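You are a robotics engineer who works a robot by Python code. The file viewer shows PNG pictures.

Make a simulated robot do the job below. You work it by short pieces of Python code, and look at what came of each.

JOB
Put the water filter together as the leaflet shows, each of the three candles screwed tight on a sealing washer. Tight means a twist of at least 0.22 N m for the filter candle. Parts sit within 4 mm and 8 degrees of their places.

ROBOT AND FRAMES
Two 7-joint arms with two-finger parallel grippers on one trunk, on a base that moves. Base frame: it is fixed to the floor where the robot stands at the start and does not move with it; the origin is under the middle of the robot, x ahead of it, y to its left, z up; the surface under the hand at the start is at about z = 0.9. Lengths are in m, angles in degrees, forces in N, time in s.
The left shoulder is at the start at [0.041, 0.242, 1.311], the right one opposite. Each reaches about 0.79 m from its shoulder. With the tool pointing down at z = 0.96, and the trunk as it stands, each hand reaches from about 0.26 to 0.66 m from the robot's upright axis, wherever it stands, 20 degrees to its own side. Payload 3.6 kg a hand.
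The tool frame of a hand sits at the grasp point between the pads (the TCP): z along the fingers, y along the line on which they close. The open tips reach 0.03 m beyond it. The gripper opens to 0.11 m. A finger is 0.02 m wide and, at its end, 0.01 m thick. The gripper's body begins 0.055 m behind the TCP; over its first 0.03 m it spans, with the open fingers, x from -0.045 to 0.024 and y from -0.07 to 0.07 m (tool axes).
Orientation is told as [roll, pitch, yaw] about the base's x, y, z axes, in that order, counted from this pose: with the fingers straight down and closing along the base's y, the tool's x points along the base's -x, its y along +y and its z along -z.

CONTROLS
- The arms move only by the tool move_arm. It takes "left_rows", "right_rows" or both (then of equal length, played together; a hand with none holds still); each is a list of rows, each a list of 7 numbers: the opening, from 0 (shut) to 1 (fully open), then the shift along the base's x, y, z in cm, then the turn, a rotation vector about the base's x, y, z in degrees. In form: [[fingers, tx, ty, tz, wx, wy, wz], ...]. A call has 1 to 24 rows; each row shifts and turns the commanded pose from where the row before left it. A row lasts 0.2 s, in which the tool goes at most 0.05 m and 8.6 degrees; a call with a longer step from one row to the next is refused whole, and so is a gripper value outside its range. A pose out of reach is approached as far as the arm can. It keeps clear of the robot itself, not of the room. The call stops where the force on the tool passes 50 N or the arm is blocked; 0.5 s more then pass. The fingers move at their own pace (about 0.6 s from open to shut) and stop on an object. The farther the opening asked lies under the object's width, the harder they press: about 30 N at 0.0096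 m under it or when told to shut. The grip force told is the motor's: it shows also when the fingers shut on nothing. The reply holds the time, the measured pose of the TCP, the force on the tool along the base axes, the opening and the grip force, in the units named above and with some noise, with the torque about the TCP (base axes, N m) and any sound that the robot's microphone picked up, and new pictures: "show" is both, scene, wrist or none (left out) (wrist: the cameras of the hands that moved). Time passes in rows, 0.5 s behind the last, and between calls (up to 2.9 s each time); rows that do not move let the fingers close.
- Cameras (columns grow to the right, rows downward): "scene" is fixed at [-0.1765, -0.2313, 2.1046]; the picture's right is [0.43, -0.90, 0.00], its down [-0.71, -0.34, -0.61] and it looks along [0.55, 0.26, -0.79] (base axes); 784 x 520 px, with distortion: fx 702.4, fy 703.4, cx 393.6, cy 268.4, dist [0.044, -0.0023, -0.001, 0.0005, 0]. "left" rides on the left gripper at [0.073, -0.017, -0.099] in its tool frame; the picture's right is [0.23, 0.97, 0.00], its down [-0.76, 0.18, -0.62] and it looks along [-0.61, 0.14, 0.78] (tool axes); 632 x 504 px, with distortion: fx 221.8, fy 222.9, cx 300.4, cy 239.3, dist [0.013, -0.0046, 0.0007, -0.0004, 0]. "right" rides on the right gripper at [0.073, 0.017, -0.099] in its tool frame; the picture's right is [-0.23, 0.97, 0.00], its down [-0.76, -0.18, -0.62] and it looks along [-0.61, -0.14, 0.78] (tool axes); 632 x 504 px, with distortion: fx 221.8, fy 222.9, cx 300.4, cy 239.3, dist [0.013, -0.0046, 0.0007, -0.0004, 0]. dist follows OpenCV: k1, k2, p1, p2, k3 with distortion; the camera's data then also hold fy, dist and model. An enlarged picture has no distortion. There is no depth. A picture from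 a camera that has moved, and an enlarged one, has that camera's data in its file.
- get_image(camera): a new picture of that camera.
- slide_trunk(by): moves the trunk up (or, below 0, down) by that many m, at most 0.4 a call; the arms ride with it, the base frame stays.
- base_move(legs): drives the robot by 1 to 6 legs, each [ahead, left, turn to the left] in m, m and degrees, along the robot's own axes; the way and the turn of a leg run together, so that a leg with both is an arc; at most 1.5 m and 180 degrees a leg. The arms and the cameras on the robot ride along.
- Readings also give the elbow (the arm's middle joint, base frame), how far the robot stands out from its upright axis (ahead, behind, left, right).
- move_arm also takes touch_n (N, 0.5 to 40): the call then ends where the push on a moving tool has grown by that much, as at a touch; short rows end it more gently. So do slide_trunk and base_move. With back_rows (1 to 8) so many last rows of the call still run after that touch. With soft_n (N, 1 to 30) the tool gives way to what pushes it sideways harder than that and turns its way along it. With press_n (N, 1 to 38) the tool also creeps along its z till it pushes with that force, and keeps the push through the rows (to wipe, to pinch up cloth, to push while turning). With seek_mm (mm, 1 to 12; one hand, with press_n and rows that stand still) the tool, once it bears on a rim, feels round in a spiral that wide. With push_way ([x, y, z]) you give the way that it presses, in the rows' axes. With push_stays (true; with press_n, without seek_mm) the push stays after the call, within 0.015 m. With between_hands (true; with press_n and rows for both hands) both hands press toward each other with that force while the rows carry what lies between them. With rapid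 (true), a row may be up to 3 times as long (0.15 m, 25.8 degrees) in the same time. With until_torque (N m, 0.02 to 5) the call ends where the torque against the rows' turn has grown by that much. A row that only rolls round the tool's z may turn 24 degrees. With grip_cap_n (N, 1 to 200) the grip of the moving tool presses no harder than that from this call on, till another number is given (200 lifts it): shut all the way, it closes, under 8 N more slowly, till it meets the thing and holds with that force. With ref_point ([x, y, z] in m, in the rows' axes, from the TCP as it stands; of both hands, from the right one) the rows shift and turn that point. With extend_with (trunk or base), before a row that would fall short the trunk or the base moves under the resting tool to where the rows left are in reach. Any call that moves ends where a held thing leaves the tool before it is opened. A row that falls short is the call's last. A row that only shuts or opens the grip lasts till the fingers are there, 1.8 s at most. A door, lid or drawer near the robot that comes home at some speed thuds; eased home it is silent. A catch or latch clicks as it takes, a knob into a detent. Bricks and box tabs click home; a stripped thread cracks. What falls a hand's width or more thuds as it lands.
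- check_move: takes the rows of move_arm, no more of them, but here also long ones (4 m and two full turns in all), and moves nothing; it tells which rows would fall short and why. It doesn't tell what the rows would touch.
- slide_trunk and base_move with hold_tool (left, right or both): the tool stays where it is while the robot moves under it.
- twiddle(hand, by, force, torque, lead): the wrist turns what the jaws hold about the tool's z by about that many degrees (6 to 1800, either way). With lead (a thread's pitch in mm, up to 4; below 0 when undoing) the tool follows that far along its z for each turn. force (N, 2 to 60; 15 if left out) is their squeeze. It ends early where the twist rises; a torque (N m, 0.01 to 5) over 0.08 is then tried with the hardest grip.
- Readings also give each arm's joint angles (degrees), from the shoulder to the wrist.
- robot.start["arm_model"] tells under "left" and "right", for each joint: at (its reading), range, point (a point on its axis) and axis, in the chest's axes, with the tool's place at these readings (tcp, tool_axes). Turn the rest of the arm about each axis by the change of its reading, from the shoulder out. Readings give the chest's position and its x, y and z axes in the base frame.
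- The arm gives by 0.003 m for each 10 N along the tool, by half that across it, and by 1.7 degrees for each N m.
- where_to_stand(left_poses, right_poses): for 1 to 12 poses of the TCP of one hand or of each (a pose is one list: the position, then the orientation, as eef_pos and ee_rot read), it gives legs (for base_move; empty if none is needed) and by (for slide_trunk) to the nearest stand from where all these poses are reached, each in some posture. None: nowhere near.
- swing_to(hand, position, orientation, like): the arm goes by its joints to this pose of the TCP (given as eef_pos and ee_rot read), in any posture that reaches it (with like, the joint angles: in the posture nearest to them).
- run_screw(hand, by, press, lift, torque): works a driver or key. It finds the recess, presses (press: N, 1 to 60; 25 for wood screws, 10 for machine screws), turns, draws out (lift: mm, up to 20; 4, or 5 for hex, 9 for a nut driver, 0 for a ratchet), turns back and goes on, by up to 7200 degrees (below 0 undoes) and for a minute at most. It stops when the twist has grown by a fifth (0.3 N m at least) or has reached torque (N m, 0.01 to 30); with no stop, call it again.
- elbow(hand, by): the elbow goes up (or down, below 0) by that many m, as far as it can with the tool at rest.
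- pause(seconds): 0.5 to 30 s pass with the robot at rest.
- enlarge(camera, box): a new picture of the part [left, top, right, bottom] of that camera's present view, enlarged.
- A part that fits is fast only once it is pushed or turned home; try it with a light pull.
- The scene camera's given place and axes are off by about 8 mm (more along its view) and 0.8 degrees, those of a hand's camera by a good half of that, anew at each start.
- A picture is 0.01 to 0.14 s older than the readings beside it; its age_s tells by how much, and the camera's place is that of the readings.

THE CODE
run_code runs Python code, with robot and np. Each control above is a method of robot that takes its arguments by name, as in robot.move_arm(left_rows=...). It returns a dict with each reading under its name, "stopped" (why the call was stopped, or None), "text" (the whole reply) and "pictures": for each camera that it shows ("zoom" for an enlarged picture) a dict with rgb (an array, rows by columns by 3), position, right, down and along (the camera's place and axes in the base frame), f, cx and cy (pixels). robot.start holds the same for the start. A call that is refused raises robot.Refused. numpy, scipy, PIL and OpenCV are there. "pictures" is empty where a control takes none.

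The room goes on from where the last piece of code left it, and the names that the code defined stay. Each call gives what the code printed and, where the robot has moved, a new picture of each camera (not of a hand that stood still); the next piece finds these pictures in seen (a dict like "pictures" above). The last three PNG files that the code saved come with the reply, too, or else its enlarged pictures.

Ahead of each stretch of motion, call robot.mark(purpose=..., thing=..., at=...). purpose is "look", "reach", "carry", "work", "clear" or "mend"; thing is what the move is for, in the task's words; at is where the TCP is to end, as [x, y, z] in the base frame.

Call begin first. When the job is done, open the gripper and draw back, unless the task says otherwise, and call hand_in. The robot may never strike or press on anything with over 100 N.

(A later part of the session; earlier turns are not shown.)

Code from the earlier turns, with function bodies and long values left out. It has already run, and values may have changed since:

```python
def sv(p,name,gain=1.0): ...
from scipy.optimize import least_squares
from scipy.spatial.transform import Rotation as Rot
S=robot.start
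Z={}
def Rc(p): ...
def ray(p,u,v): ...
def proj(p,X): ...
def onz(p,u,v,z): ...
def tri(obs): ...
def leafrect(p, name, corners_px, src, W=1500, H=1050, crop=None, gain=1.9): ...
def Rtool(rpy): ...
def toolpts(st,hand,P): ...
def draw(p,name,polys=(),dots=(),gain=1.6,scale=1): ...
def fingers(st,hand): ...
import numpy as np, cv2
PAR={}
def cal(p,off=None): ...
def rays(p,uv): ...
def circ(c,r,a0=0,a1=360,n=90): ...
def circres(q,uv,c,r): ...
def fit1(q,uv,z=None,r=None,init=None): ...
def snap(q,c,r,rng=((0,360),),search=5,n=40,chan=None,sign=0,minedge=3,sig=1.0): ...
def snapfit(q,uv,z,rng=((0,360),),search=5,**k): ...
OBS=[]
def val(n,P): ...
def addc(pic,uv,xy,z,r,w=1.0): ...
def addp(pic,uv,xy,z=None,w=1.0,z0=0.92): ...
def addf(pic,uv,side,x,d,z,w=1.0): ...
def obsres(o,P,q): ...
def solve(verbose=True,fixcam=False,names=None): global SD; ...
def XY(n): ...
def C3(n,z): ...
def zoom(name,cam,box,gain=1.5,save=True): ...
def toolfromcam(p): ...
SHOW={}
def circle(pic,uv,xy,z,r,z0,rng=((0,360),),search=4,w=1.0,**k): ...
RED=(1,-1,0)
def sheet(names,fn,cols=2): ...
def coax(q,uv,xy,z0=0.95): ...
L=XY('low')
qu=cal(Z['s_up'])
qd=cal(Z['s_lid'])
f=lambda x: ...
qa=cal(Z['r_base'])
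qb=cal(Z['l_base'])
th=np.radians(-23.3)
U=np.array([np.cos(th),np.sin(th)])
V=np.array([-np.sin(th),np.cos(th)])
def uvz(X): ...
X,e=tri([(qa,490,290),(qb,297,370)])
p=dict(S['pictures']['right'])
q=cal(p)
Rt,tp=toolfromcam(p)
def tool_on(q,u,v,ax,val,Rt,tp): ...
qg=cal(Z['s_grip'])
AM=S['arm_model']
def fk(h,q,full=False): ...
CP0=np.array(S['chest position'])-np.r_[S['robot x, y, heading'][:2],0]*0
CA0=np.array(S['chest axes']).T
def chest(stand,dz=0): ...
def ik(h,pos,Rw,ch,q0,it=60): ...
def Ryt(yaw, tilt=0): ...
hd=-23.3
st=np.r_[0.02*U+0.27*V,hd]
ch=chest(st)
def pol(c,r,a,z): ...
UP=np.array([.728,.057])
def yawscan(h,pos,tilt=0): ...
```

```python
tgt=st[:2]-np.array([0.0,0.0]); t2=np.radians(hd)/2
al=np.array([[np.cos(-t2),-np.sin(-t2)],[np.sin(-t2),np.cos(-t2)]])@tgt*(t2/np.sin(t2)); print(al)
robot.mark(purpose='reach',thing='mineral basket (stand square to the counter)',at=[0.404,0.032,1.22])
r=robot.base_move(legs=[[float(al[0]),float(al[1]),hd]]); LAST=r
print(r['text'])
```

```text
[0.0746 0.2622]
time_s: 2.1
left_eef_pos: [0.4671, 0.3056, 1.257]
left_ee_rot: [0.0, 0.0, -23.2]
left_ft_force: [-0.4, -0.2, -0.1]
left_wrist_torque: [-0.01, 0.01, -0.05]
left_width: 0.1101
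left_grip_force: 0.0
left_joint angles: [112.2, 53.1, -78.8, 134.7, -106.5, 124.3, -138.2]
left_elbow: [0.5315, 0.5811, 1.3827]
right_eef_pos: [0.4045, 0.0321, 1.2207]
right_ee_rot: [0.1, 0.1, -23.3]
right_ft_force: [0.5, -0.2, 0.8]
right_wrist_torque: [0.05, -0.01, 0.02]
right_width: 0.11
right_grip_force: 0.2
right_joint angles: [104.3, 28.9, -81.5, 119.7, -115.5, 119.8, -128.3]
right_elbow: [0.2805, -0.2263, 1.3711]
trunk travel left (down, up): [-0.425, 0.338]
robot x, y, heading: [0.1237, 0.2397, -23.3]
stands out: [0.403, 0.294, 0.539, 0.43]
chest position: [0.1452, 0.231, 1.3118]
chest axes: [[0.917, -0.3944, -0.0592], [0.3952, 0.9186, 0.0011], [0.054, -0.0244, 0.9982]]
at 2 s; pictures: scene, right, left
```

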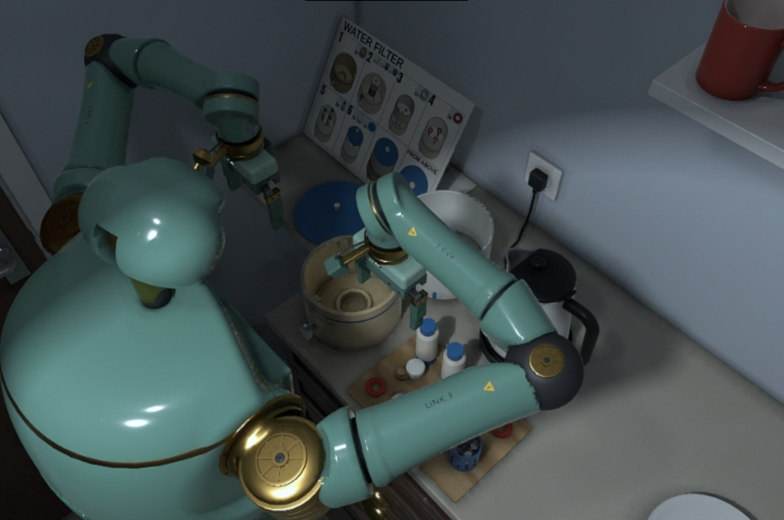

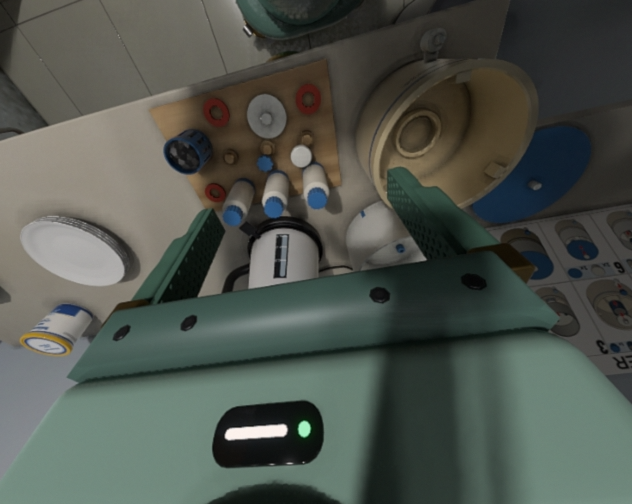

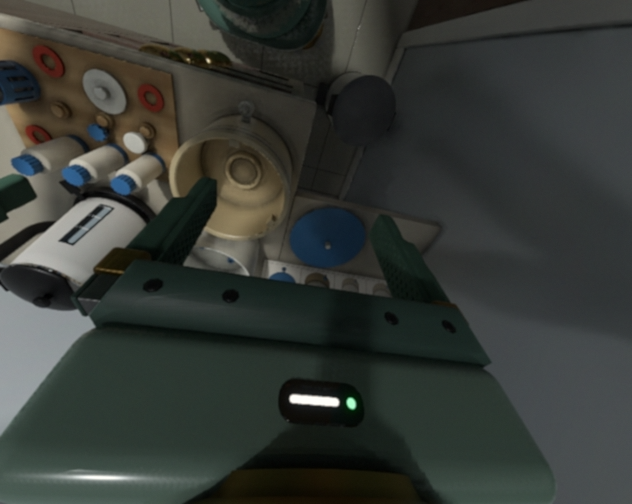

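```python
CUR={}
def cur(cam):
    p=robot.get_image(camera=cam)['pictures'][cam]; p['cam']=cam; CUR[cam]=p; return p
def look(name,cam,X,half=0.05,gain=1.7,save=False,fresh=False):
    p=cur(cam) if (fresh or cam not in CUR) else CUR[cam]; q=cal(p); H,W=p['rgb'].shape[:2]
    X=np.atleast_2d(X); D=np.array([[1,0,0],[-1,0,0],[0,1,0],[0,-1,0],[.7,.7,0],[-.7,.7,0],[.7,-.7,0],[-.7,-.7,0]])*half
    uv=proj(q,(X[:,None,:]+D).reshape(-1,3)); lo=uv.min(0);hi=uv.max(0); c=(lo+hi)/2
    w=max(hi[0]-lo[0],(hi[1]-lo[1])*W/H,W/6.); w=min(w,W); h=w*H/W
    l=np.clip(c[0]-w/2,0,W-w);t=np.clip(c[1]-h/2,0,H-h)
    SHOW[name]=[]
    return zoom(name,cam,[l,t,l+w,t+h],gain,save)
def far(pic,c,half=90):
    d=c[:2]-np.array(cal(Z[pic])['position'])[:2]; a=np.degrees(np.arctan2(d[1],d[0])); return ((a-half,a+half),)
def auto(pic,xy,z,r,rng=None,search=8,w=1.0,add=True,**k):
    q=cal(Z[pic]); c=C3(xy,z); rr=PAR[r]; rng=rng or far(pic,c)
    e=snap(q,c,rr,rng,search,**k)
    if len(e)<6: print('no edge',pic,xy); return
    for se in(None,3):
        if se: e=snap(q,c,rr2,rng,se,**k)
        s=least_squares(lambda x: np.r_[circres(q,e,[x[0],x[1],c[2]],x[2]),(x[2]-rr)/.0003],[c[0],c[1],rr],loss='cauchy',f_scale=1.,x_scale=.001)
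        c=np.r_[s.x[:2],c[2]];rr2=s.x[2]
    res=circres(q,e,c,rr2); e=e[np.abs(res)<1.2]
    if add: addc(pic,e,xy,z,r,w)
    SHOW.setdefault(pic,[]).append(e); return c,rr2,len(e)
CUR.clear()
look('r1_board','right',[C3('wA','w.top'),C3('wB','w.top'),C3('wC','w.top'),C3('bas','bas.top'),[.497,0,1.013]],.035)
look('l1_board','left',[C3('wA','w.top'),C3('wB','w.top'),C3('wC','w.top'),[.497,0,1.013]],.03)
look('r1_tank','right',[C3('low','low.top'),C3('low',.9),C3('spindle',.96)],.1)
look('l1_tank','left',[C3('low','low.top'),C3('low',.9)],.12)
for pic in('r1_board','l1_board'):
    for w_ in('wA','wB')+(('wC',) if pic[0]=='r' else ()):
        print(pic,w_,auto(pic,w_,'w.top' if w_!='wA' else 'wA.top','w.R',chan=RED,sign=-1))
    print(auto(pic,'cap','cap.top','cap.R'))
print(auto('r1_board','bas','bas.top','bas.R'))
print(auto('r1_tank','low','low.top','low.R',rng=((-20,140),)))
print(auto('l1_tank','low','low.top','low.R',rng=((-40,70),(-140,-100))))
sheet(['r1_board','l1_board','r1_tank','l1_tank'],'a.png')
look('r1_up','right',[[.728,.057,.91],[.68,.057,1.0]],.1);look('l1_lid','left',[[.76,.328,.91]],.11);look('r1_lid','right',[[.76,.328,.91]],.11);look('l1_up','left',[[.728,.057,.91]],.11)
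sheet(['r1_up','l1_up','r1_lid','l1_lid'],'b.png')
look('s1_a','scene',[[.63,.035,.92],[.47,0,.95]],.05,1.4,True)
```

```text
r1_board wA (array([ 0.3212, -0.0734,  0.9143]), np.float64(0.019963394099790692), 40)
r1_board wB (array([0.3932, 0.0573, 0.9141]), np.float64(0.019890467197447463), 40)
r1_board wC (array([ 0.4146, -0.1861,  0.9141]), np.float64(0.019897195647645628), 40)
(array([ 0.3734, -0.0109,  0.9176]), np.float64(0.03126261666156666), 40)
l1_board wA (array([ 0.3213, -0.0736,  0.9143]), np.float64(0.01987766432443022), 40)
l1_board wB (array([0.3933, 0.0572, 0.9141]), np.float64(0.01985114469916144), 40)
(array([ 0.3734, -0.0114,  0.9176]), np.float64(0.03114092845664742), 40)
(array([ 0.3344, -0.1426,  0.9693]), np.float64(0.027919586907620923), 40)
(array([0.539 , 0.1766, 1.0244]), np.float64(0.09704052872814321), 36)
(array([0.5387, 0.1757, 1.0244]), np.float64(0.09672376506687831), 36)
at 2 s; pictures: a.png, b.png, s1_a.png
```

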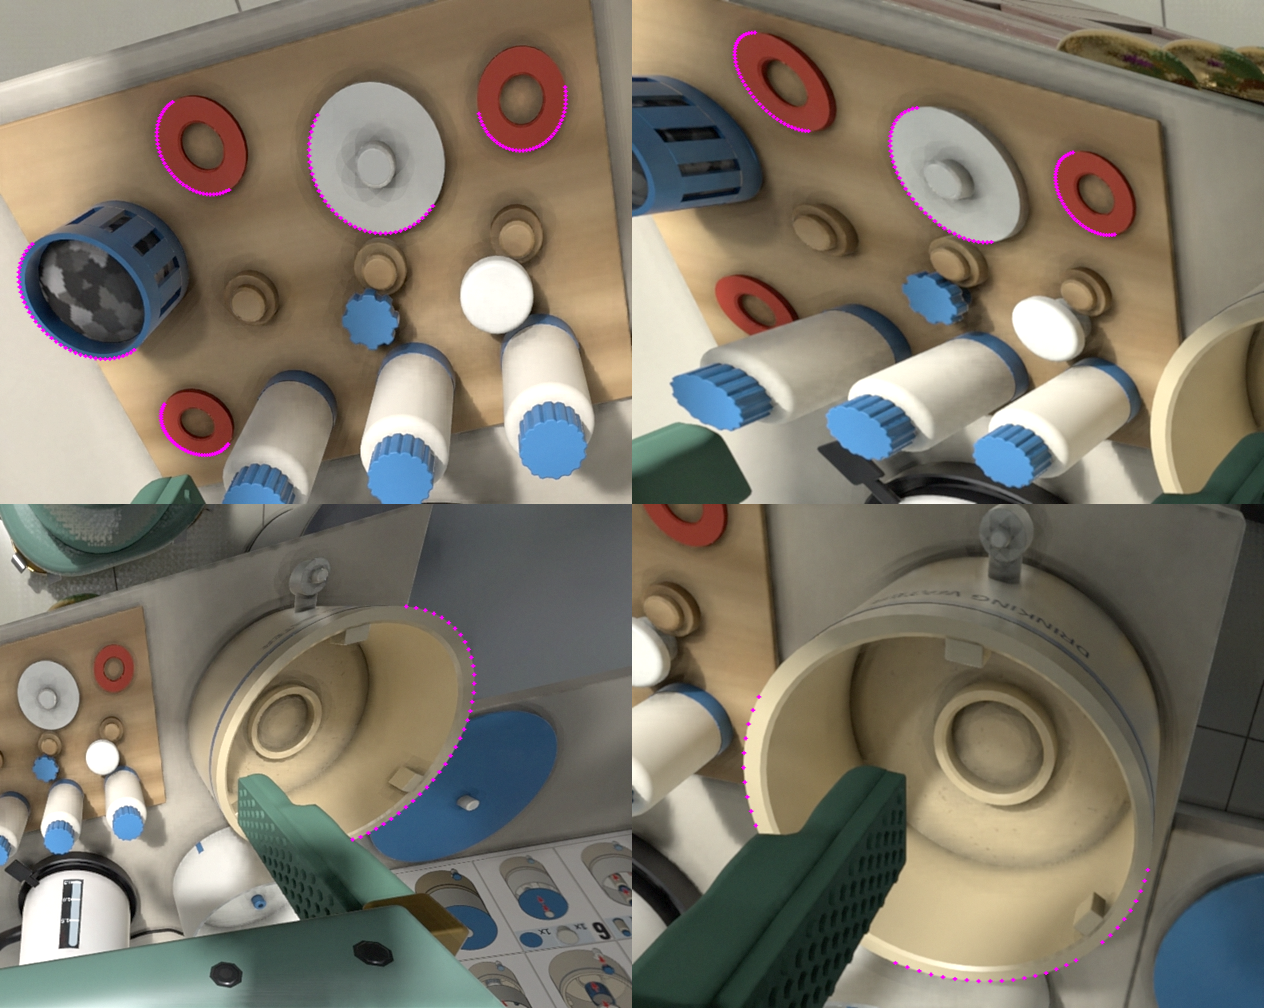

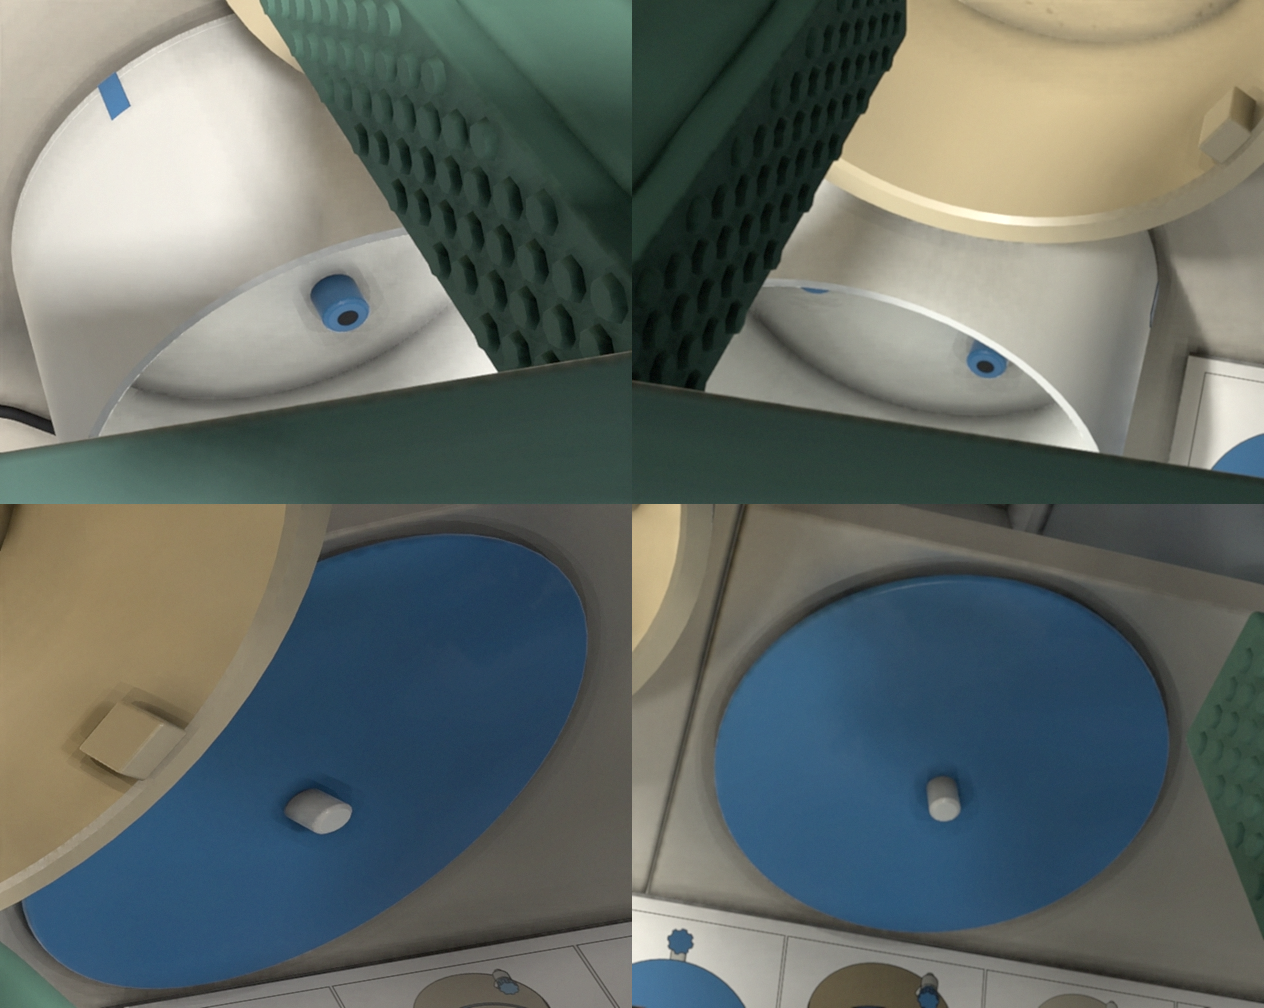

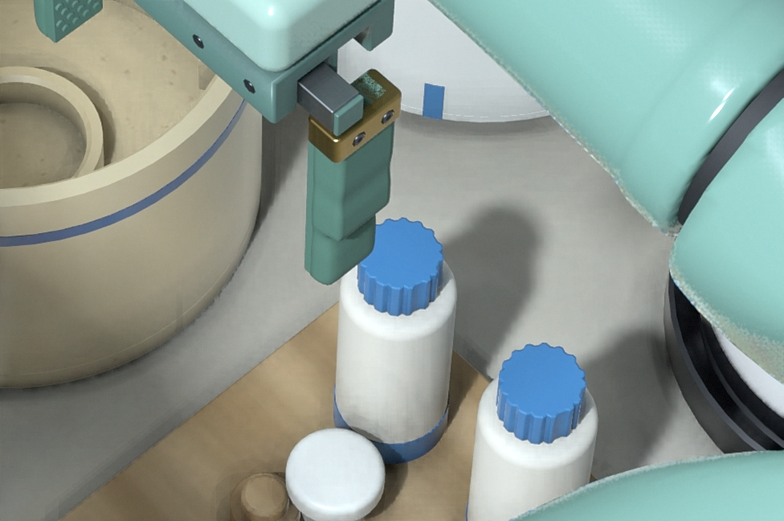

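```python
PAR.update({'ring.top':.9255,'ring.R':.0354,'ring.r':.0295,'ring.x':PAR['low.x'],'ring.y':PAR['low.y']})
look('l1_ring','left',[C3('low',.925)],.04);look('r1_ring','right',[C3('low',.925)],.04);look('s1_ring','scene',[C3('low',.925)],.04)
look('l1_tap','left',[C3('spindle',.96)],.03);look('r1_tap','right',[C3('spindle',.96)],.03);look('s1_tap','scene',[C3('spindle',.96)],.03)
look('r1_kn','right',[[.425,-.059,.928],[.45,0,.938]],.02);look('l1_kn','left',[[.425,-.059,.928],[.45,0,.938]],.02)
for p_ in('l1_ring','r1_ring'): print(auto(p_,'low','ring.top','ring.R',search=6))
print(auto('s_low','low','ring.top','ring.R',search=5,rng=((-50,100),)))
addp('r1_up',(348,317),'p0',z='post.top0',z0=.925); addp('l1_up',(986-632,366),'p0',z='post.top0')
addp('r1_lid',(336,819-504),'stud',z0=.93); addp('l1_lid',(944-632,810-504),'stud'); addp('s_lid',(344,207),'stud')
addp('r1_up',(115,97),'mark',z0=.92); addp('s1_a',(433,101),'mark'); addp('r_up',(295,221),'mark')
addp('s1_a',(401,251),'candle3_top',z0=1.013); addp('r1_board',(552,447),'candle3_top'); addp('l1_board',(1004-632,459),'candle3_top')
addp('s1_a',(542,379),'candle2_top'); addp('r1_board',(401,475),'candle2_top'); addp('l1_board',(859-632,431),'candle2_top')
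addp('l1_board',(707-632,403),'candle1_top')
OBS[:]=[o for o in OBS if not(o['k']=='f' and isinstance(o['z'],str) and o['z']!='f.z')]
solve()
sheet(['l1_ring','r1_ring','l1_tap','r1_tap'],'a.png'); sheet(['r1_kn','l1_kn','s1_tap','s1_ring'],'b.png')
```

```text
(array([0.5393, 0.1745, 0.9255]), np.float64(0.03509596252104534), 40)
(array([0.5401, 0.1764, 0.9255]), np.float64(0.03524803313823331), 40)
(array([0.5392, 0.1763, 0.9255]), np.float64(0.035201275986461465), 40)
scene t mm [5.6 4.4 9.4] +- [3.3 3.1 2.2] deg [0.06 0.65 1.  ] +- [0.13 0.14 0.09]
left t mm [ 1.2 -1.3 -7.5] +- [0.3 0.7 1.5] deg [-0.07 -0.21  0.09] +- [0.1  0.08 0.06]
right t mm [0.4 0.7 3.2] +- [0.3 0.7 1.4] deg [-0.18  0.22  0.21] +- [0.1  0.05 0.08]
cost 55.1 n 1401 bad [('s_board', 'candle1_top', 'candle1_top.z', 1.4), ('s_board', 'candle2_top', 'candle2_top.z', 1.9), ('l_tank', 'ccorner', 'ccorner.z', 1.7), ('s1_a', 'candle2_top', 'candle2_top.z', 1.6)]
bas.R 0.0279(0.2); bas.top 0.9663(1.5); bas.x 0.3335(0.4); bas.y -0.1406(0.3); board_corner_far_right.x 0.4361(1.5); board_corner_far_right.y -0.2376(1.6); board_corner_far_right.z 0.9039(3.1); board_corner_near_left.x 0.3693(1.5); board_corner_near_left.y 0.1082(1.5); board_corner_near_left.z 0.9035(4.3); board_corner_near_right.x 0.2532(0.9); board_corner_near_right.y -0.1574(1.2); board_corner_near_right.z 0.9031(2.6); candle1_top.x 0.4408(0.7); candle1_top.y -0.1307(1.1); candle1_top.z 1.0148(1.8); candle2_top.x 0.4687(0.6); candle2_top.y -0.0660(0.6); candle2_top.z 1.0147(1.7); candle3_top.x 0.4973(0.7); candle3_top.y -0.0018(0.6); candle3_top.z 1.0155(1.8); cap.R 0.0313(0.1); cap.top 0.9150(1.4); cap.x 0.3736(0.5); cap.y -0.0095(0.3); ccorner.x 0.4537(1.6); ccorner.y 0.3384(2.0); ccorner.z 0.8928(2.7); f.d 0.0008(0.5); f.x 0.0097(0.4); f.xm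 -0.0094(0.4); f.z 0.0299(0.9); low.R 0.0971(0.2); low.top 1.0231(1.5); low.x 0.5407(0.5); low.y 0.1758(0.4); mark.x 0.6284(1.8); mark.y 0.0339(0.6); mark.z 0.9208(2.8); p0.x 0.7667(1.9); p0.y 0.0624(0.9); peg1.x 0.3816(1.4); peg1.y -0.1051(1.2); peg1.z 0.9204(3.3); peg2.x 0.4089(1.7); peg2.y -0.0402(1.0); peg2.z 0.9219(3.7); peg3.x 0.4336(12.3); peg3.y 0.0218(6.0); peg3.z 0.9304(26.3); post.top0 0.9310(2.5); ring.R 0.0350(0.2); ring.top 0.9263(1.6); spindle.x 0.4323(1.1); spindle.y 0.2235(1.2); spindle.z 0.9623(2.2); stud.x 0.7588(1.6); stud.y 0.3238(1.1); stud.z 0.9361(2.1); tapknob.x 0.4243(1.8); tapknob.y -0.0586(1.1); tapknob.z 0.9252(3.7); w.R 0.0199(0.1); w.top 0.9112(1.5); wA.top 0.9112(1.4); wA.x 0.3210(0.5); wA.y -0.0716(0.3); wB.x 0.3941(0.5); wB.y 0.0584(0.3); wC.x 0.4133(0.4); wC.y -0.1844(0.4)
at 2 s; pictures: a.png, b.png
```

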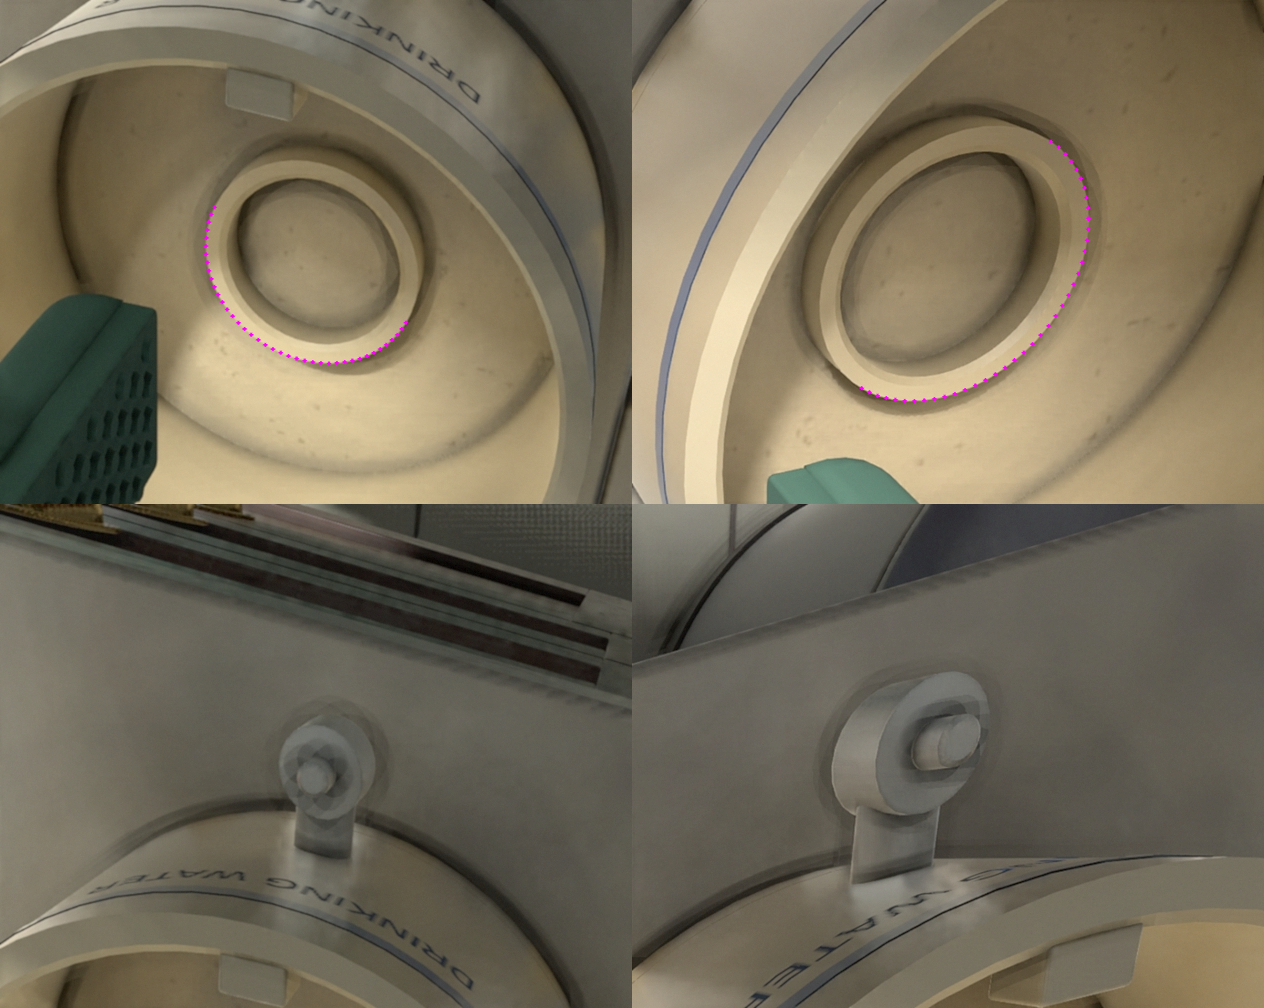

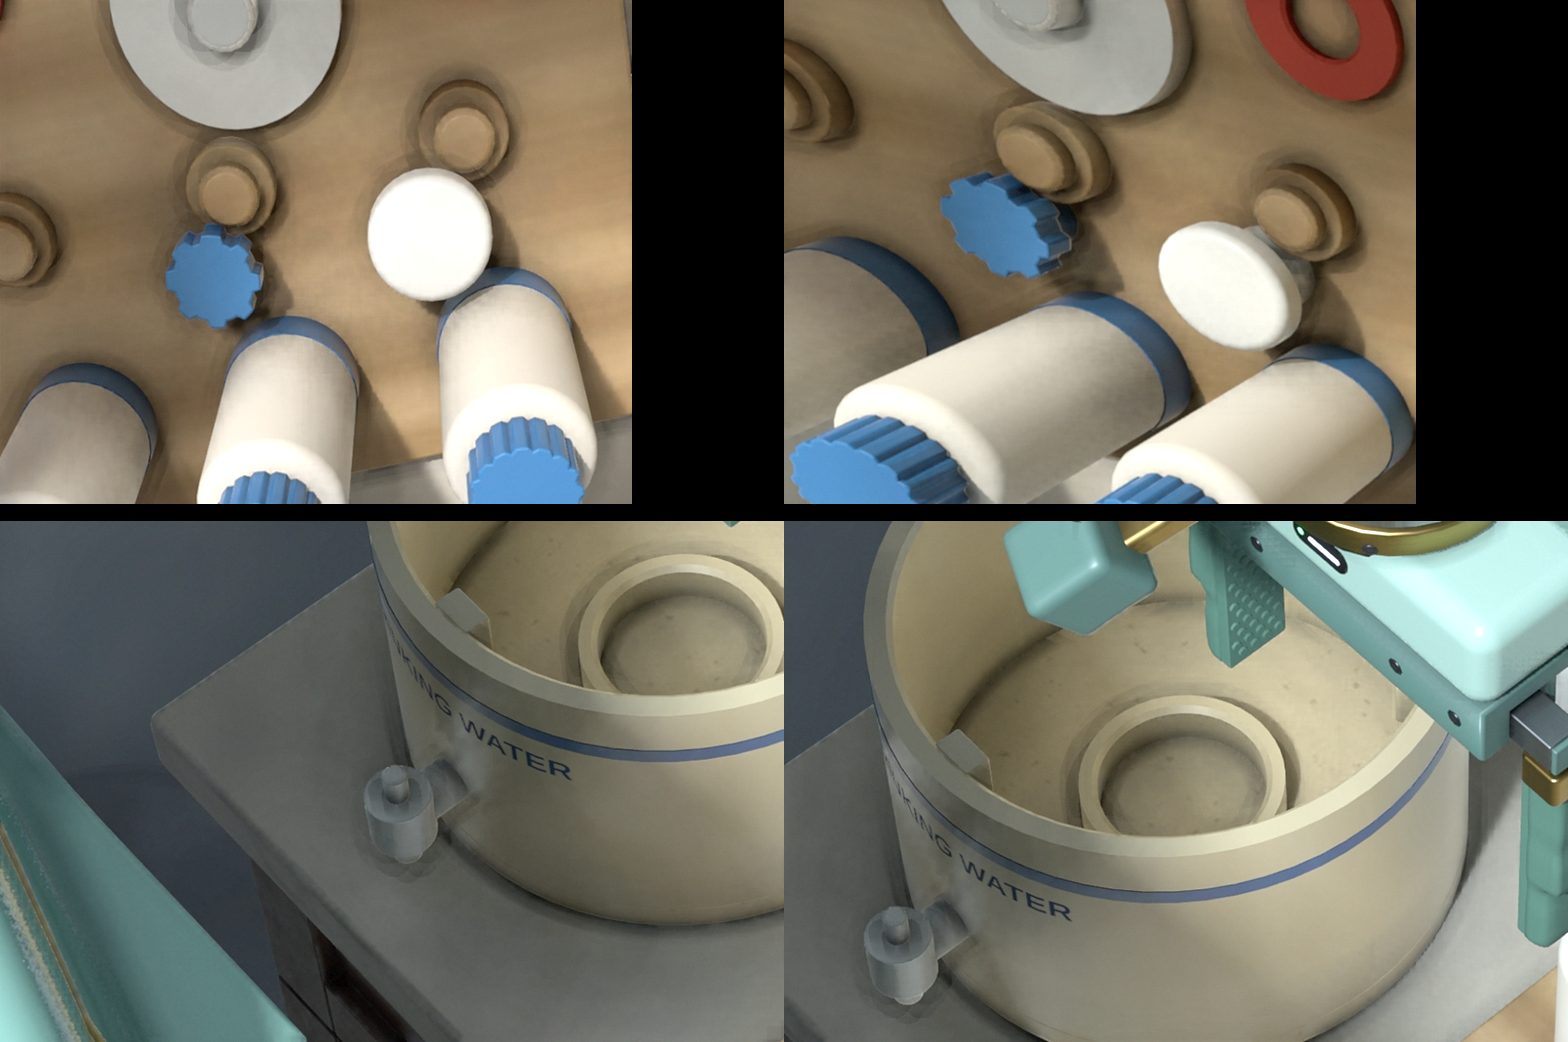

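```python
addp('l1_tap',(313,778-504),'spindle',w=1.5); addp('r1_tap',(959-632,739-504),'spindle',w=1.5); addp('s1_tap',(394,775-521),'spindle',w=1.5)
addp('r1_kn',(212,278),'tapknob',w=1.5); addp('l1_kn',(999-784,227),'tapknob',w=1.5); addp('s_b1',(510,308),'tapknob',w=1.5)
addp('r1_kn',(429,235),'lidknob',z0=.936); addp('l1_kn',(1225-784,286),'lidknob'); addp('s_b1',(366,158),'lidknob')
addp('r1_kn',(464,134),'peg3'); addp('l1_kn',(1281-784,213),'peg3')
addp('r1_kn',(227,197),'peg2'); addp('l1_kn',(1030-784,156),'peg2')
_old=obsres
def obsres(o,P,q):
    if o['k']=='f' and 'tp' in o:
        p=Z[o['tp']]; Rt,tp=toolfromcam(p)
        X=tp+Rt@np.array([val(o['x'],P),o['side']*(p['width']/2+val(o['d'],P)),val(o['z'],P)])
        return (proj(q,X)[0]-o['uv'])/2.5*o['w']
    return _old(o,P,q)
for uv,x in(((445,146),'f.x'),((500,107),'f.xm')):
    addf('s1_ring',uv,1,x,'f.d','f.z'); OBS[-1]['tp']='r1_kn'
OBS[:]=[o for o in OBS if not(o['pic']=='s_board' and 'candle' in o.get('xy',''))]
solve()
for h in('left','right'):
    Rt,tp=toolfromcam(cur(h)); print(h,tp,LAST[h+'_eef_pos'],Rot.from_matrix(Rt@np.diag([-1.,1,-1])).as_euler('xyz',degrees=True))
mot=r'''
from scipy.spatial.transform import Slerp
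from scipy.interpolate import PchipInterpolator
GRIP={'left':1.0,'right':1.0}
def pose(h):
    Rt,tp=toolfromcam(cur(h)); return tp,Rt
def ypr(R):
    e=Rot.from_matrix(R@np.diag([-1.,1,-1])).as_euler('ZYX',degrees=True); return e   # yaw, tilt, roll
def Rypr(y,t=0,r=0): return Rot.from_euler('ZYX',[y,t,r],degrees=True).as_matrix()@np.diag([-1.,1,-1])
YAW={'left':-23.2,'right':-23.3}
def state(h):
    p,R=pose(h); e=ypr(R); e[0]+=360*round((YAW[h]-e[0])/360); YAW[h]=e[0]; return np.r_[p,e]
def plan(h,wps,v=.04,w=7.8,n=None,s0=None,ease=True):
    """wps: list of (pos,yaw,tilt,grip[,roll]); smooth path -> rows"""
    s0=state(h) if s0 is None else s0
    K=[np.r_[s0,GRIP[h]]]
    for wp in wps:
        K.append(np.r_[wp[0],wp[1],wp[2],wp[4] if len(wp)>4 else 0,wp[3] if wp[3] is not None else K[-1][6]])
    K=np.array(K); d=np.diff(K,axis=0)
    c=np.maximum(np.maximum(np.linalg.norm(d[:,:3],axis=1)/v,np.linalg.norm(d[:,3:6],axis=1)/w),.3); T=np.r_[0,np.cumsum(c)]
    f=PchipInterpolator(T,K); tt=np.linspace(0,T[-1],600); Y=f(tt); dd=np.diff(Y,axis=0)
    cost=np.r_[0,np.cumsum(np.maximum(np.maximum(np.linalg.norm(dd[:,:3],axis=1)/v,np.linalg.norm(dd[:,3:6],axis=1)/w),1e-6))]
    N=n or max(1,int(np.ceil(cost[-1]+(1.0 if ease else 0))))
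    wt=np.ones(N)
    if ease and N>=3: wt[0]=.6; wt[-1]=.45
    fr=np.r_[0,np.cumsum(wt)]/wt.sum(); Y=f(np.interp(fr*cost[-1],cost,tt)); rows=[]
    for a,b in zip(Y[:-1],Y[1:]):
        rv=Rot.from_matrix(Rypr(*b[3:6])@Rypr(*a[3:6]).T).as_rotvec(degrees=True)
        rows.append([float(np.clip(b[6],0,1))]+[float(x) for x in np.r_[(b[:3]-a[:3])*100,rv]])
    PLAN[h]=Y; return rows
PLAN={}
def rep(r,hs):
    for h in hs:
        s=state(h)
        print(h,'tcp',s[:3],'ypr',np.round(s[3:],1),'F',r[h+'_ft_force'],'T',r[h+'_wrist_torque'],'w',r[h+'_width'],'g',r[h+'_grip_force'],'q',r[h+'_joint angles'])
    extra=[l for l in r['text'].split('\n') if not l.startswith(('left_','right_','trunk travel','robot x','stands out','chest','time_s'))]
    print('t',r['time_s'],'stopped:',r['stopped'],extra)
def run(rows,**k):
    """rows: {hand: rows}"""
    global LAST
    n=max(len(x) for x in rows.values())
    for h in rows: rows[h]=rows[h]+[[rows[h][-1][0]]+[0.]*6]*(n-len(rows[h]))
    for i in range(0,n,24):
        r=robot.move_arm(**{h+'_rows':x[i:i+24] for h,x in rows.items()},**k); LAST=r
        for h,x in rows.items():
            GRIP[h]=x[i:i+24][-1][0]; YAW[h]+=sum(a[6] for a in x[i:i+24])
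        if r['stopped']: break
    CUR.clear(); rep(r,rows); return r
def chk(rows):
    r=robot.check_move(**{h+'_rows':x[:24] for h,x in rows.items()}); print({h:len(x) for h,x in rows.items()},r['text'])
def still(h,g,n=1): return [[float(g)]+[0.]*6]*n
def mark(p,t,at): robot.mark(purpose=p,thing=t,at=[round(float(x),4) for x in at])
'''
exec(mot)
B=XY('bas')
rows=plan('right',[([*B,1.045],hd,0,.72)]); print(np.array(rows)); chk({'right':rows})
```

```text
scene t mm [6.4 1.2 9.3] +- [2.3 2.4 2.1] deg [-0.06  0.62  1.06] +- [0.1  0.1  0.07]
left t mm [ 1.3 -1.4 -7.5] +- [0.3 0.7 1.5] deg [-0.14 -0.24  0.08] +- [0.09 0.07 0.06]
right t mm [0.4 0.6 3.1] +- [0.3 0.7 1.4] deg [-0.24  0.22  0.23] +- [0.09 0.05 0.07]
cost 60.1 n 1430 bad [('l_tank', 'ccorner', 'ccorner.z', 1.7), ('s1_a', 'candle3_top', 'candle3_top.z', 1.4), ('s1_a', 'candle2_top', 'candle2_top.z', 1.6), ('s_b1', 'lidknob', 'lidknob.z', 1.3)]
bas.R 0.0279(0.2); bas.top 0.9667(1.5); bas.x 0.3337(0.4); bas.y -0.1406(0.3); board_corner_far_right.x 0.4363(1.5); board_corner_far_right.y -0.2376(1.6); board_corner_far_right.z 0.9042(3.0); board_corner_near_left.x 0.3696(1.5); board_corner_near_left.y 0.1081(1.5); board_corner_near_left.z 0.9039(4.3); board_corner_near_right.x 0.2535(0.8); board_corner_near_right.y -0.1573(1.2); board_corner_near_right.z 0.9034(2.6); candle1_top.x 0.4410(0.7); candle1_top.y -0.1301(1.5); candle1_top.z 1.0161(1.9); candle2_top.x 0.4689(0.6); candle2_top.y -0.0657(0.7); candle2_top.z 1.0156(1.7); candle3_top.x 0.4975(0.7); candle3_top.y -0.0019(0.6); candle3_top.z 1.0159(1.8); cap.R 0.0313(0.1); cap.top 0.9154(1.4); cap.x 0.3738(0.5); cap.y -0.0095(0.3); ccorner.x 0.4541(1.6); ccorner.y 0.3382(2.0); ccorner.z 0.8933(2.7); f.d 0.0008(0.5); f.x 0.0097(0.4); f.xm -0.0094(0.4); f.z 0.0300(0.9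); lidknob.x 0.4519(0.6); lidknob.y 0.0018(0.5); lidknob.z 0.9331(1.7); low.R 0.0971(0.2); low.top 1.0235(1.5); low.x 0.5409(0.5); low.y 0.1756(0.4); mark.x 0.6284(1.8); mark.y 0.0337(0.6); mark.z 0.9215(2.8); p0.x 0.7668(1.9); p0.y 0.0622(0.8); peg1.x 0.3818(1.4); peg1.y -0.1051(1.2); peg1.z 0.9208(3.3); peg2.x 0.4105(0.5); peg2.y -0.0408(0.7); peg2.z 0.9207(1.8); peg3.x 0.4373(0.6); peg3.y 0.0245(0.6); peg3.z 0.9231(1.8); post.top0 0.9317(2.4); ring.R 0.0350(0.2); ring.top 0.9268(1.6); spindle.x 0.4328(0.6); spindle.y 0.2234(0.4); spindle.z 0.9635(1.5); stud.x 0.7589(1.6); stud.y 0.3235(1.0); stud.z 0.9366(2.1); tapknob.x 0.4253(0.4); tapknob.y -0.0586(0.4); tapknob.z 0.9267(1.5); w.R 0.0199(0.1); w.top 0.9116(1.4); wA.top 0.9117(1.4); wA.x 0.3213(0.5); wA.y -0.0715(0.3); wB.x 0.3943(0.5); wB.y 0.0584(0.3); wC.x 0.4134(0.4); wC.y -0.1844(0.4)
left [0.4691 0.3057 1.2551] [0.4671, 0.3056, 1.257] [ -0.0339   0.092  -23.2063]
right [0.4053 0.0316 1.2218] [0.4045, 0.0321, 1.2207] [  0.1007   0.1487 -23.1644]
[[ 0.9762 -0.609  -1.4654 -1.5046 -0.0129 -0.0083 -0.0115]
 [ 0.9365 -1.0149 -2.4424 -2.5077 -0.0214 -0.0138 -0.0192]
 [ 0.8967 -1.0149 -2.4424 -2.5077 -0.0214 -0.0138 -0.0192]
 [ 0.857  -1.0149 -2.4424 -2.5077 -0.0214 -0.0138 -0.0192]
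 [ 0.8173 -1.0149 -2.4424 -2.5077 -0.0214 -0.0137 -0.0192]
 [ 0.7776 -1.0149 -2.4424 -2.5077 -0.0214 -0.0137 -0.0192]
 [ 0.7379 -1.0149 -2.4424 -2.5077 -0.0215 -0.0137 -0.0192]
 [ 0.72   -0.4567 -1.0991 -1.1284 -0.0097 -0.0062 -0.0087]]
{'right': 8} every row is in reach
at 2 s; pictures: scene
```

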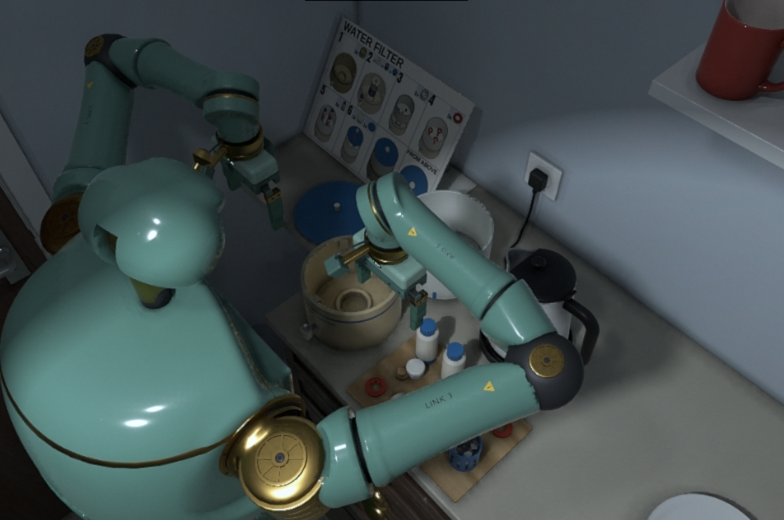

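```python
mark('reach','mineral basket',[*B,.977])
rows=plan('right',[([B[0]+.008,B[1]+.02,1.07],hd,0,.74),([*B,1.02],hd,0,.72)])
r=run({'right':rows})
look('r2_a','right',[C3('bas','bas.top'),C3('bas',.906)],.04)
look('r2_b','right',[C3('wA','w.top'),C3('cap','cap.top'),C3('wB','w.top'),C3('tapknob',.927)],.03)
print(auto('r2_a','bas','bas.top','bas.R',search=12))
for w_ in('wA','wB'): print(auto('r2_b',w_,'w.top' if w_!='wA' else 'wA.top','w.R',chan=RED,sign=-1))
print(auto('r2_b','cap','cap.top','cap.R'))
sheet(['r2_a','r2_b'],'a.png')
```

```text
right tcp [ 0.3327 -0.1386  1.0205] ypr [-23.6   0.   -0.1] F [-0.8, 0.0, 0.4] T [-0.02, 0.02, 0.0] w 0.0799 g 0.0 q [82.7, 64.3, -99.0, 128.0, -133.5, 93.7, -142.2]
t 4.6 stopped: None ["right joints allow a turn about the tool's z of: [340.0, -30.0]"]
(array([ 0.333 , -0.1401,  0.9667]), np.float64(0.028168297013668284), 40)
(array([ 0.3202, -0.0708,  0.9117]), np.float64(0.020008533985575262), 40)
(array([0.3934, 0.0589, 0.9116]), np.float64(0.01995383763066321), 40)
(array([ 0.373 , -0.0087,  0.9154]), np.float64(0.0312841000490796), 40)
at 5 s; pictures: scene, right, a.png
```

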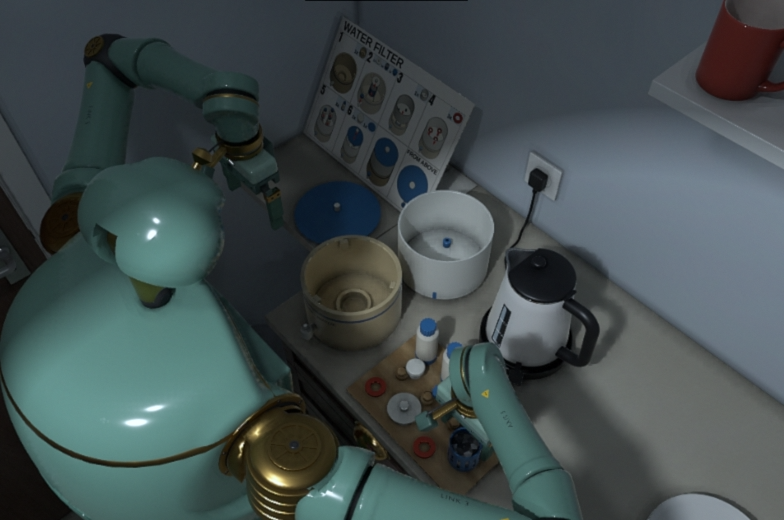

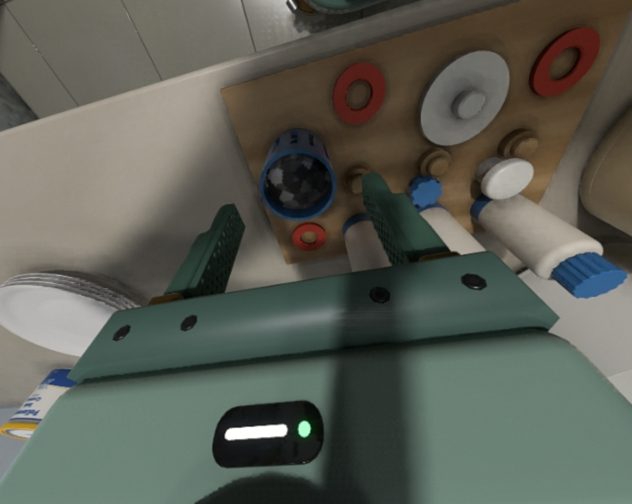

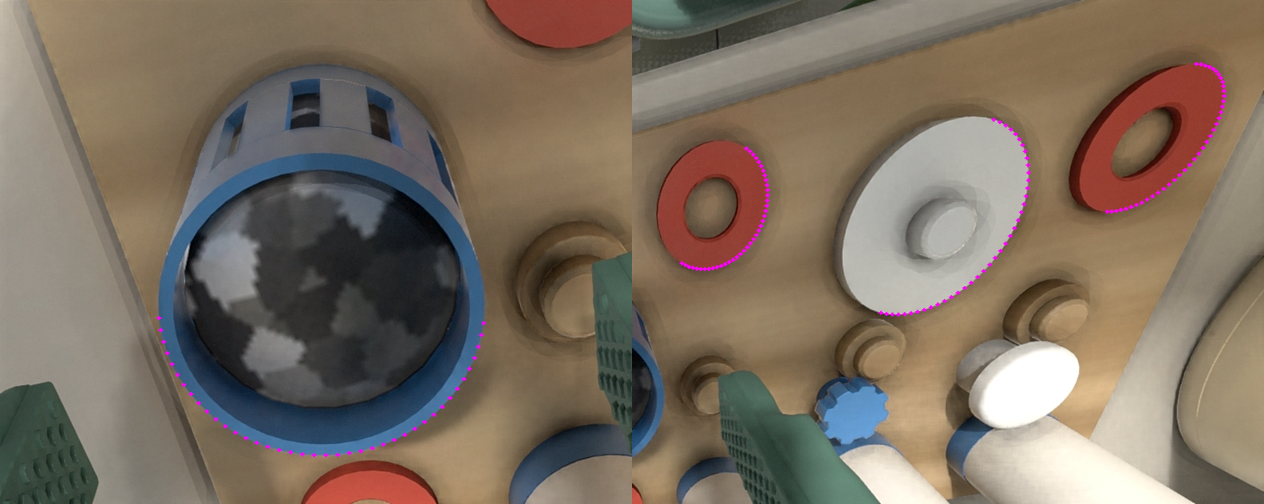

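```python
OBS.append(None);OBS.pop()
print(auto('r2_a','bas','bas.top','bas.R',rng=((100,220),),search=5))
addp('r2_b',(853-632,417),'tapknob'); addp('r2_b',(1025-632,386),'lidknob',w=.6); addp('r2_b',(1064-632,316),'peg3',w=.6); addp('r2_b',(879-632,355),'peg2',w=.6)
look('r2_c','right',[C3('candle3_top',1.016),C3('candle3_top',.96)],.03)
look('s2_up','scene',[[.728,.057,1.02],[.728,.057,.9]],.1)
look('s2_ket','scene',[[.56,-.2,.92],[.62,-.2,1.1]],.1)
PAR.update({'up0.x':.728,'up0.y':.057,'up0.top':1.023,'up.R':.097,'up.r':.093})
print(auto('s2_up','up0','up0.top','up.R',search=12,rng=((-85,115),)))
solve(names=['bas','cap','low','w','tapk','spin','ring','up','cand'])
sheet(['s2_up','s2_ket','r2_c'],'a.png')
```

```text
no edge r2_a bas
None
(array([0.7309, 0.0554, 1.023 ]), np.float64(0.09707473095200977), 29)
scene t mm [ 7.3 -2.  12.4] +- [2.1 2.2 1.2] deg [-0.24  0.62  1.17] +- [0.09 0.09 0.05]
left t mm [ 1.4 -1.  -5. ] +- [0.3 0.7 1.1] deg [ 0.03 -0.32  0.12] +- [0.08 0.05 0.04]
right t mm [0.9 1.1 5.5] +- [0.2 0.7 1. ] deg [-0.03  0.13  0.25] +- [0.04 0.03 0.05]
cost 75.9 n 1631 bad [('l_board', 'candle2_top', 'candle2_top.z', 1.3), ('l_tank', 'ccorner', 'ccorner.z', 1.8), ('s1_a', 'candle3_top', 'candle3_top.z', 1.4), ('s1_a', 'candle2_top', 'candle2_top.z', 1.6), ('s_b1', 'lidknob', 'lidknob.z', 1.5), ('r2_b', 'tapknob', 'tapknob.z', 1.4)]
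bas.R 0.0280(0.1); bas.top 0.9653(1.2); bas.x 0.3340(0.2); bas.y -0.1405(0.2); candle1_top.x 0.4413(0.7); candle1_top.y -0.1301(1.5); candle1_top.z 1.0145(1.8); candle2_top.x 0.4692(0.6); candle2_top.y -0.0659(0.7); candle2_top.z 1.0138(1.5); candle3_top.x 0.4979(0.6); candle3_top.y -0.0022(0.6); candle3_top.z 1.0140(1.6); cap.R 0.0312(0.1); cap.top 0.9141(1.2); cap.x 0.3740(0.2); cap.y -0.0096(0.2); low.R 0.0970(0.2); low.top 1.0210(1.3); low.x 0.5415(0.3); low.y 0.1752(0.2); ring.R 0.0351(0.2); ring.top 0.9242(1.4); spindle.x 0.4335(0.3); spindle.y 0.2230(0.3); spindle.z 0.9616(1.3); tapknob.x 0.4254(0.3); tapknob.y -0.0588(0.3); tapknob.z 0.9251(1.3); up.R 0.0968(13.5); up0.top 1.0229(150.2); up0.x 0.7288(125.1); up0.y 0.0540(40.3); w.R 0.0199(0.1); w.top 0.9100(1.2); wA.top 0.9103(1.2); wA.x 0.3214(0.2); wA.y -0.0714(0.2); wB.x 0.3945(0.3); wB.y 0.0582(0.2); wC.x 0.4133(0.3); wC.y -0.1844(0.3)
at 5 s; pictures: a.png
```

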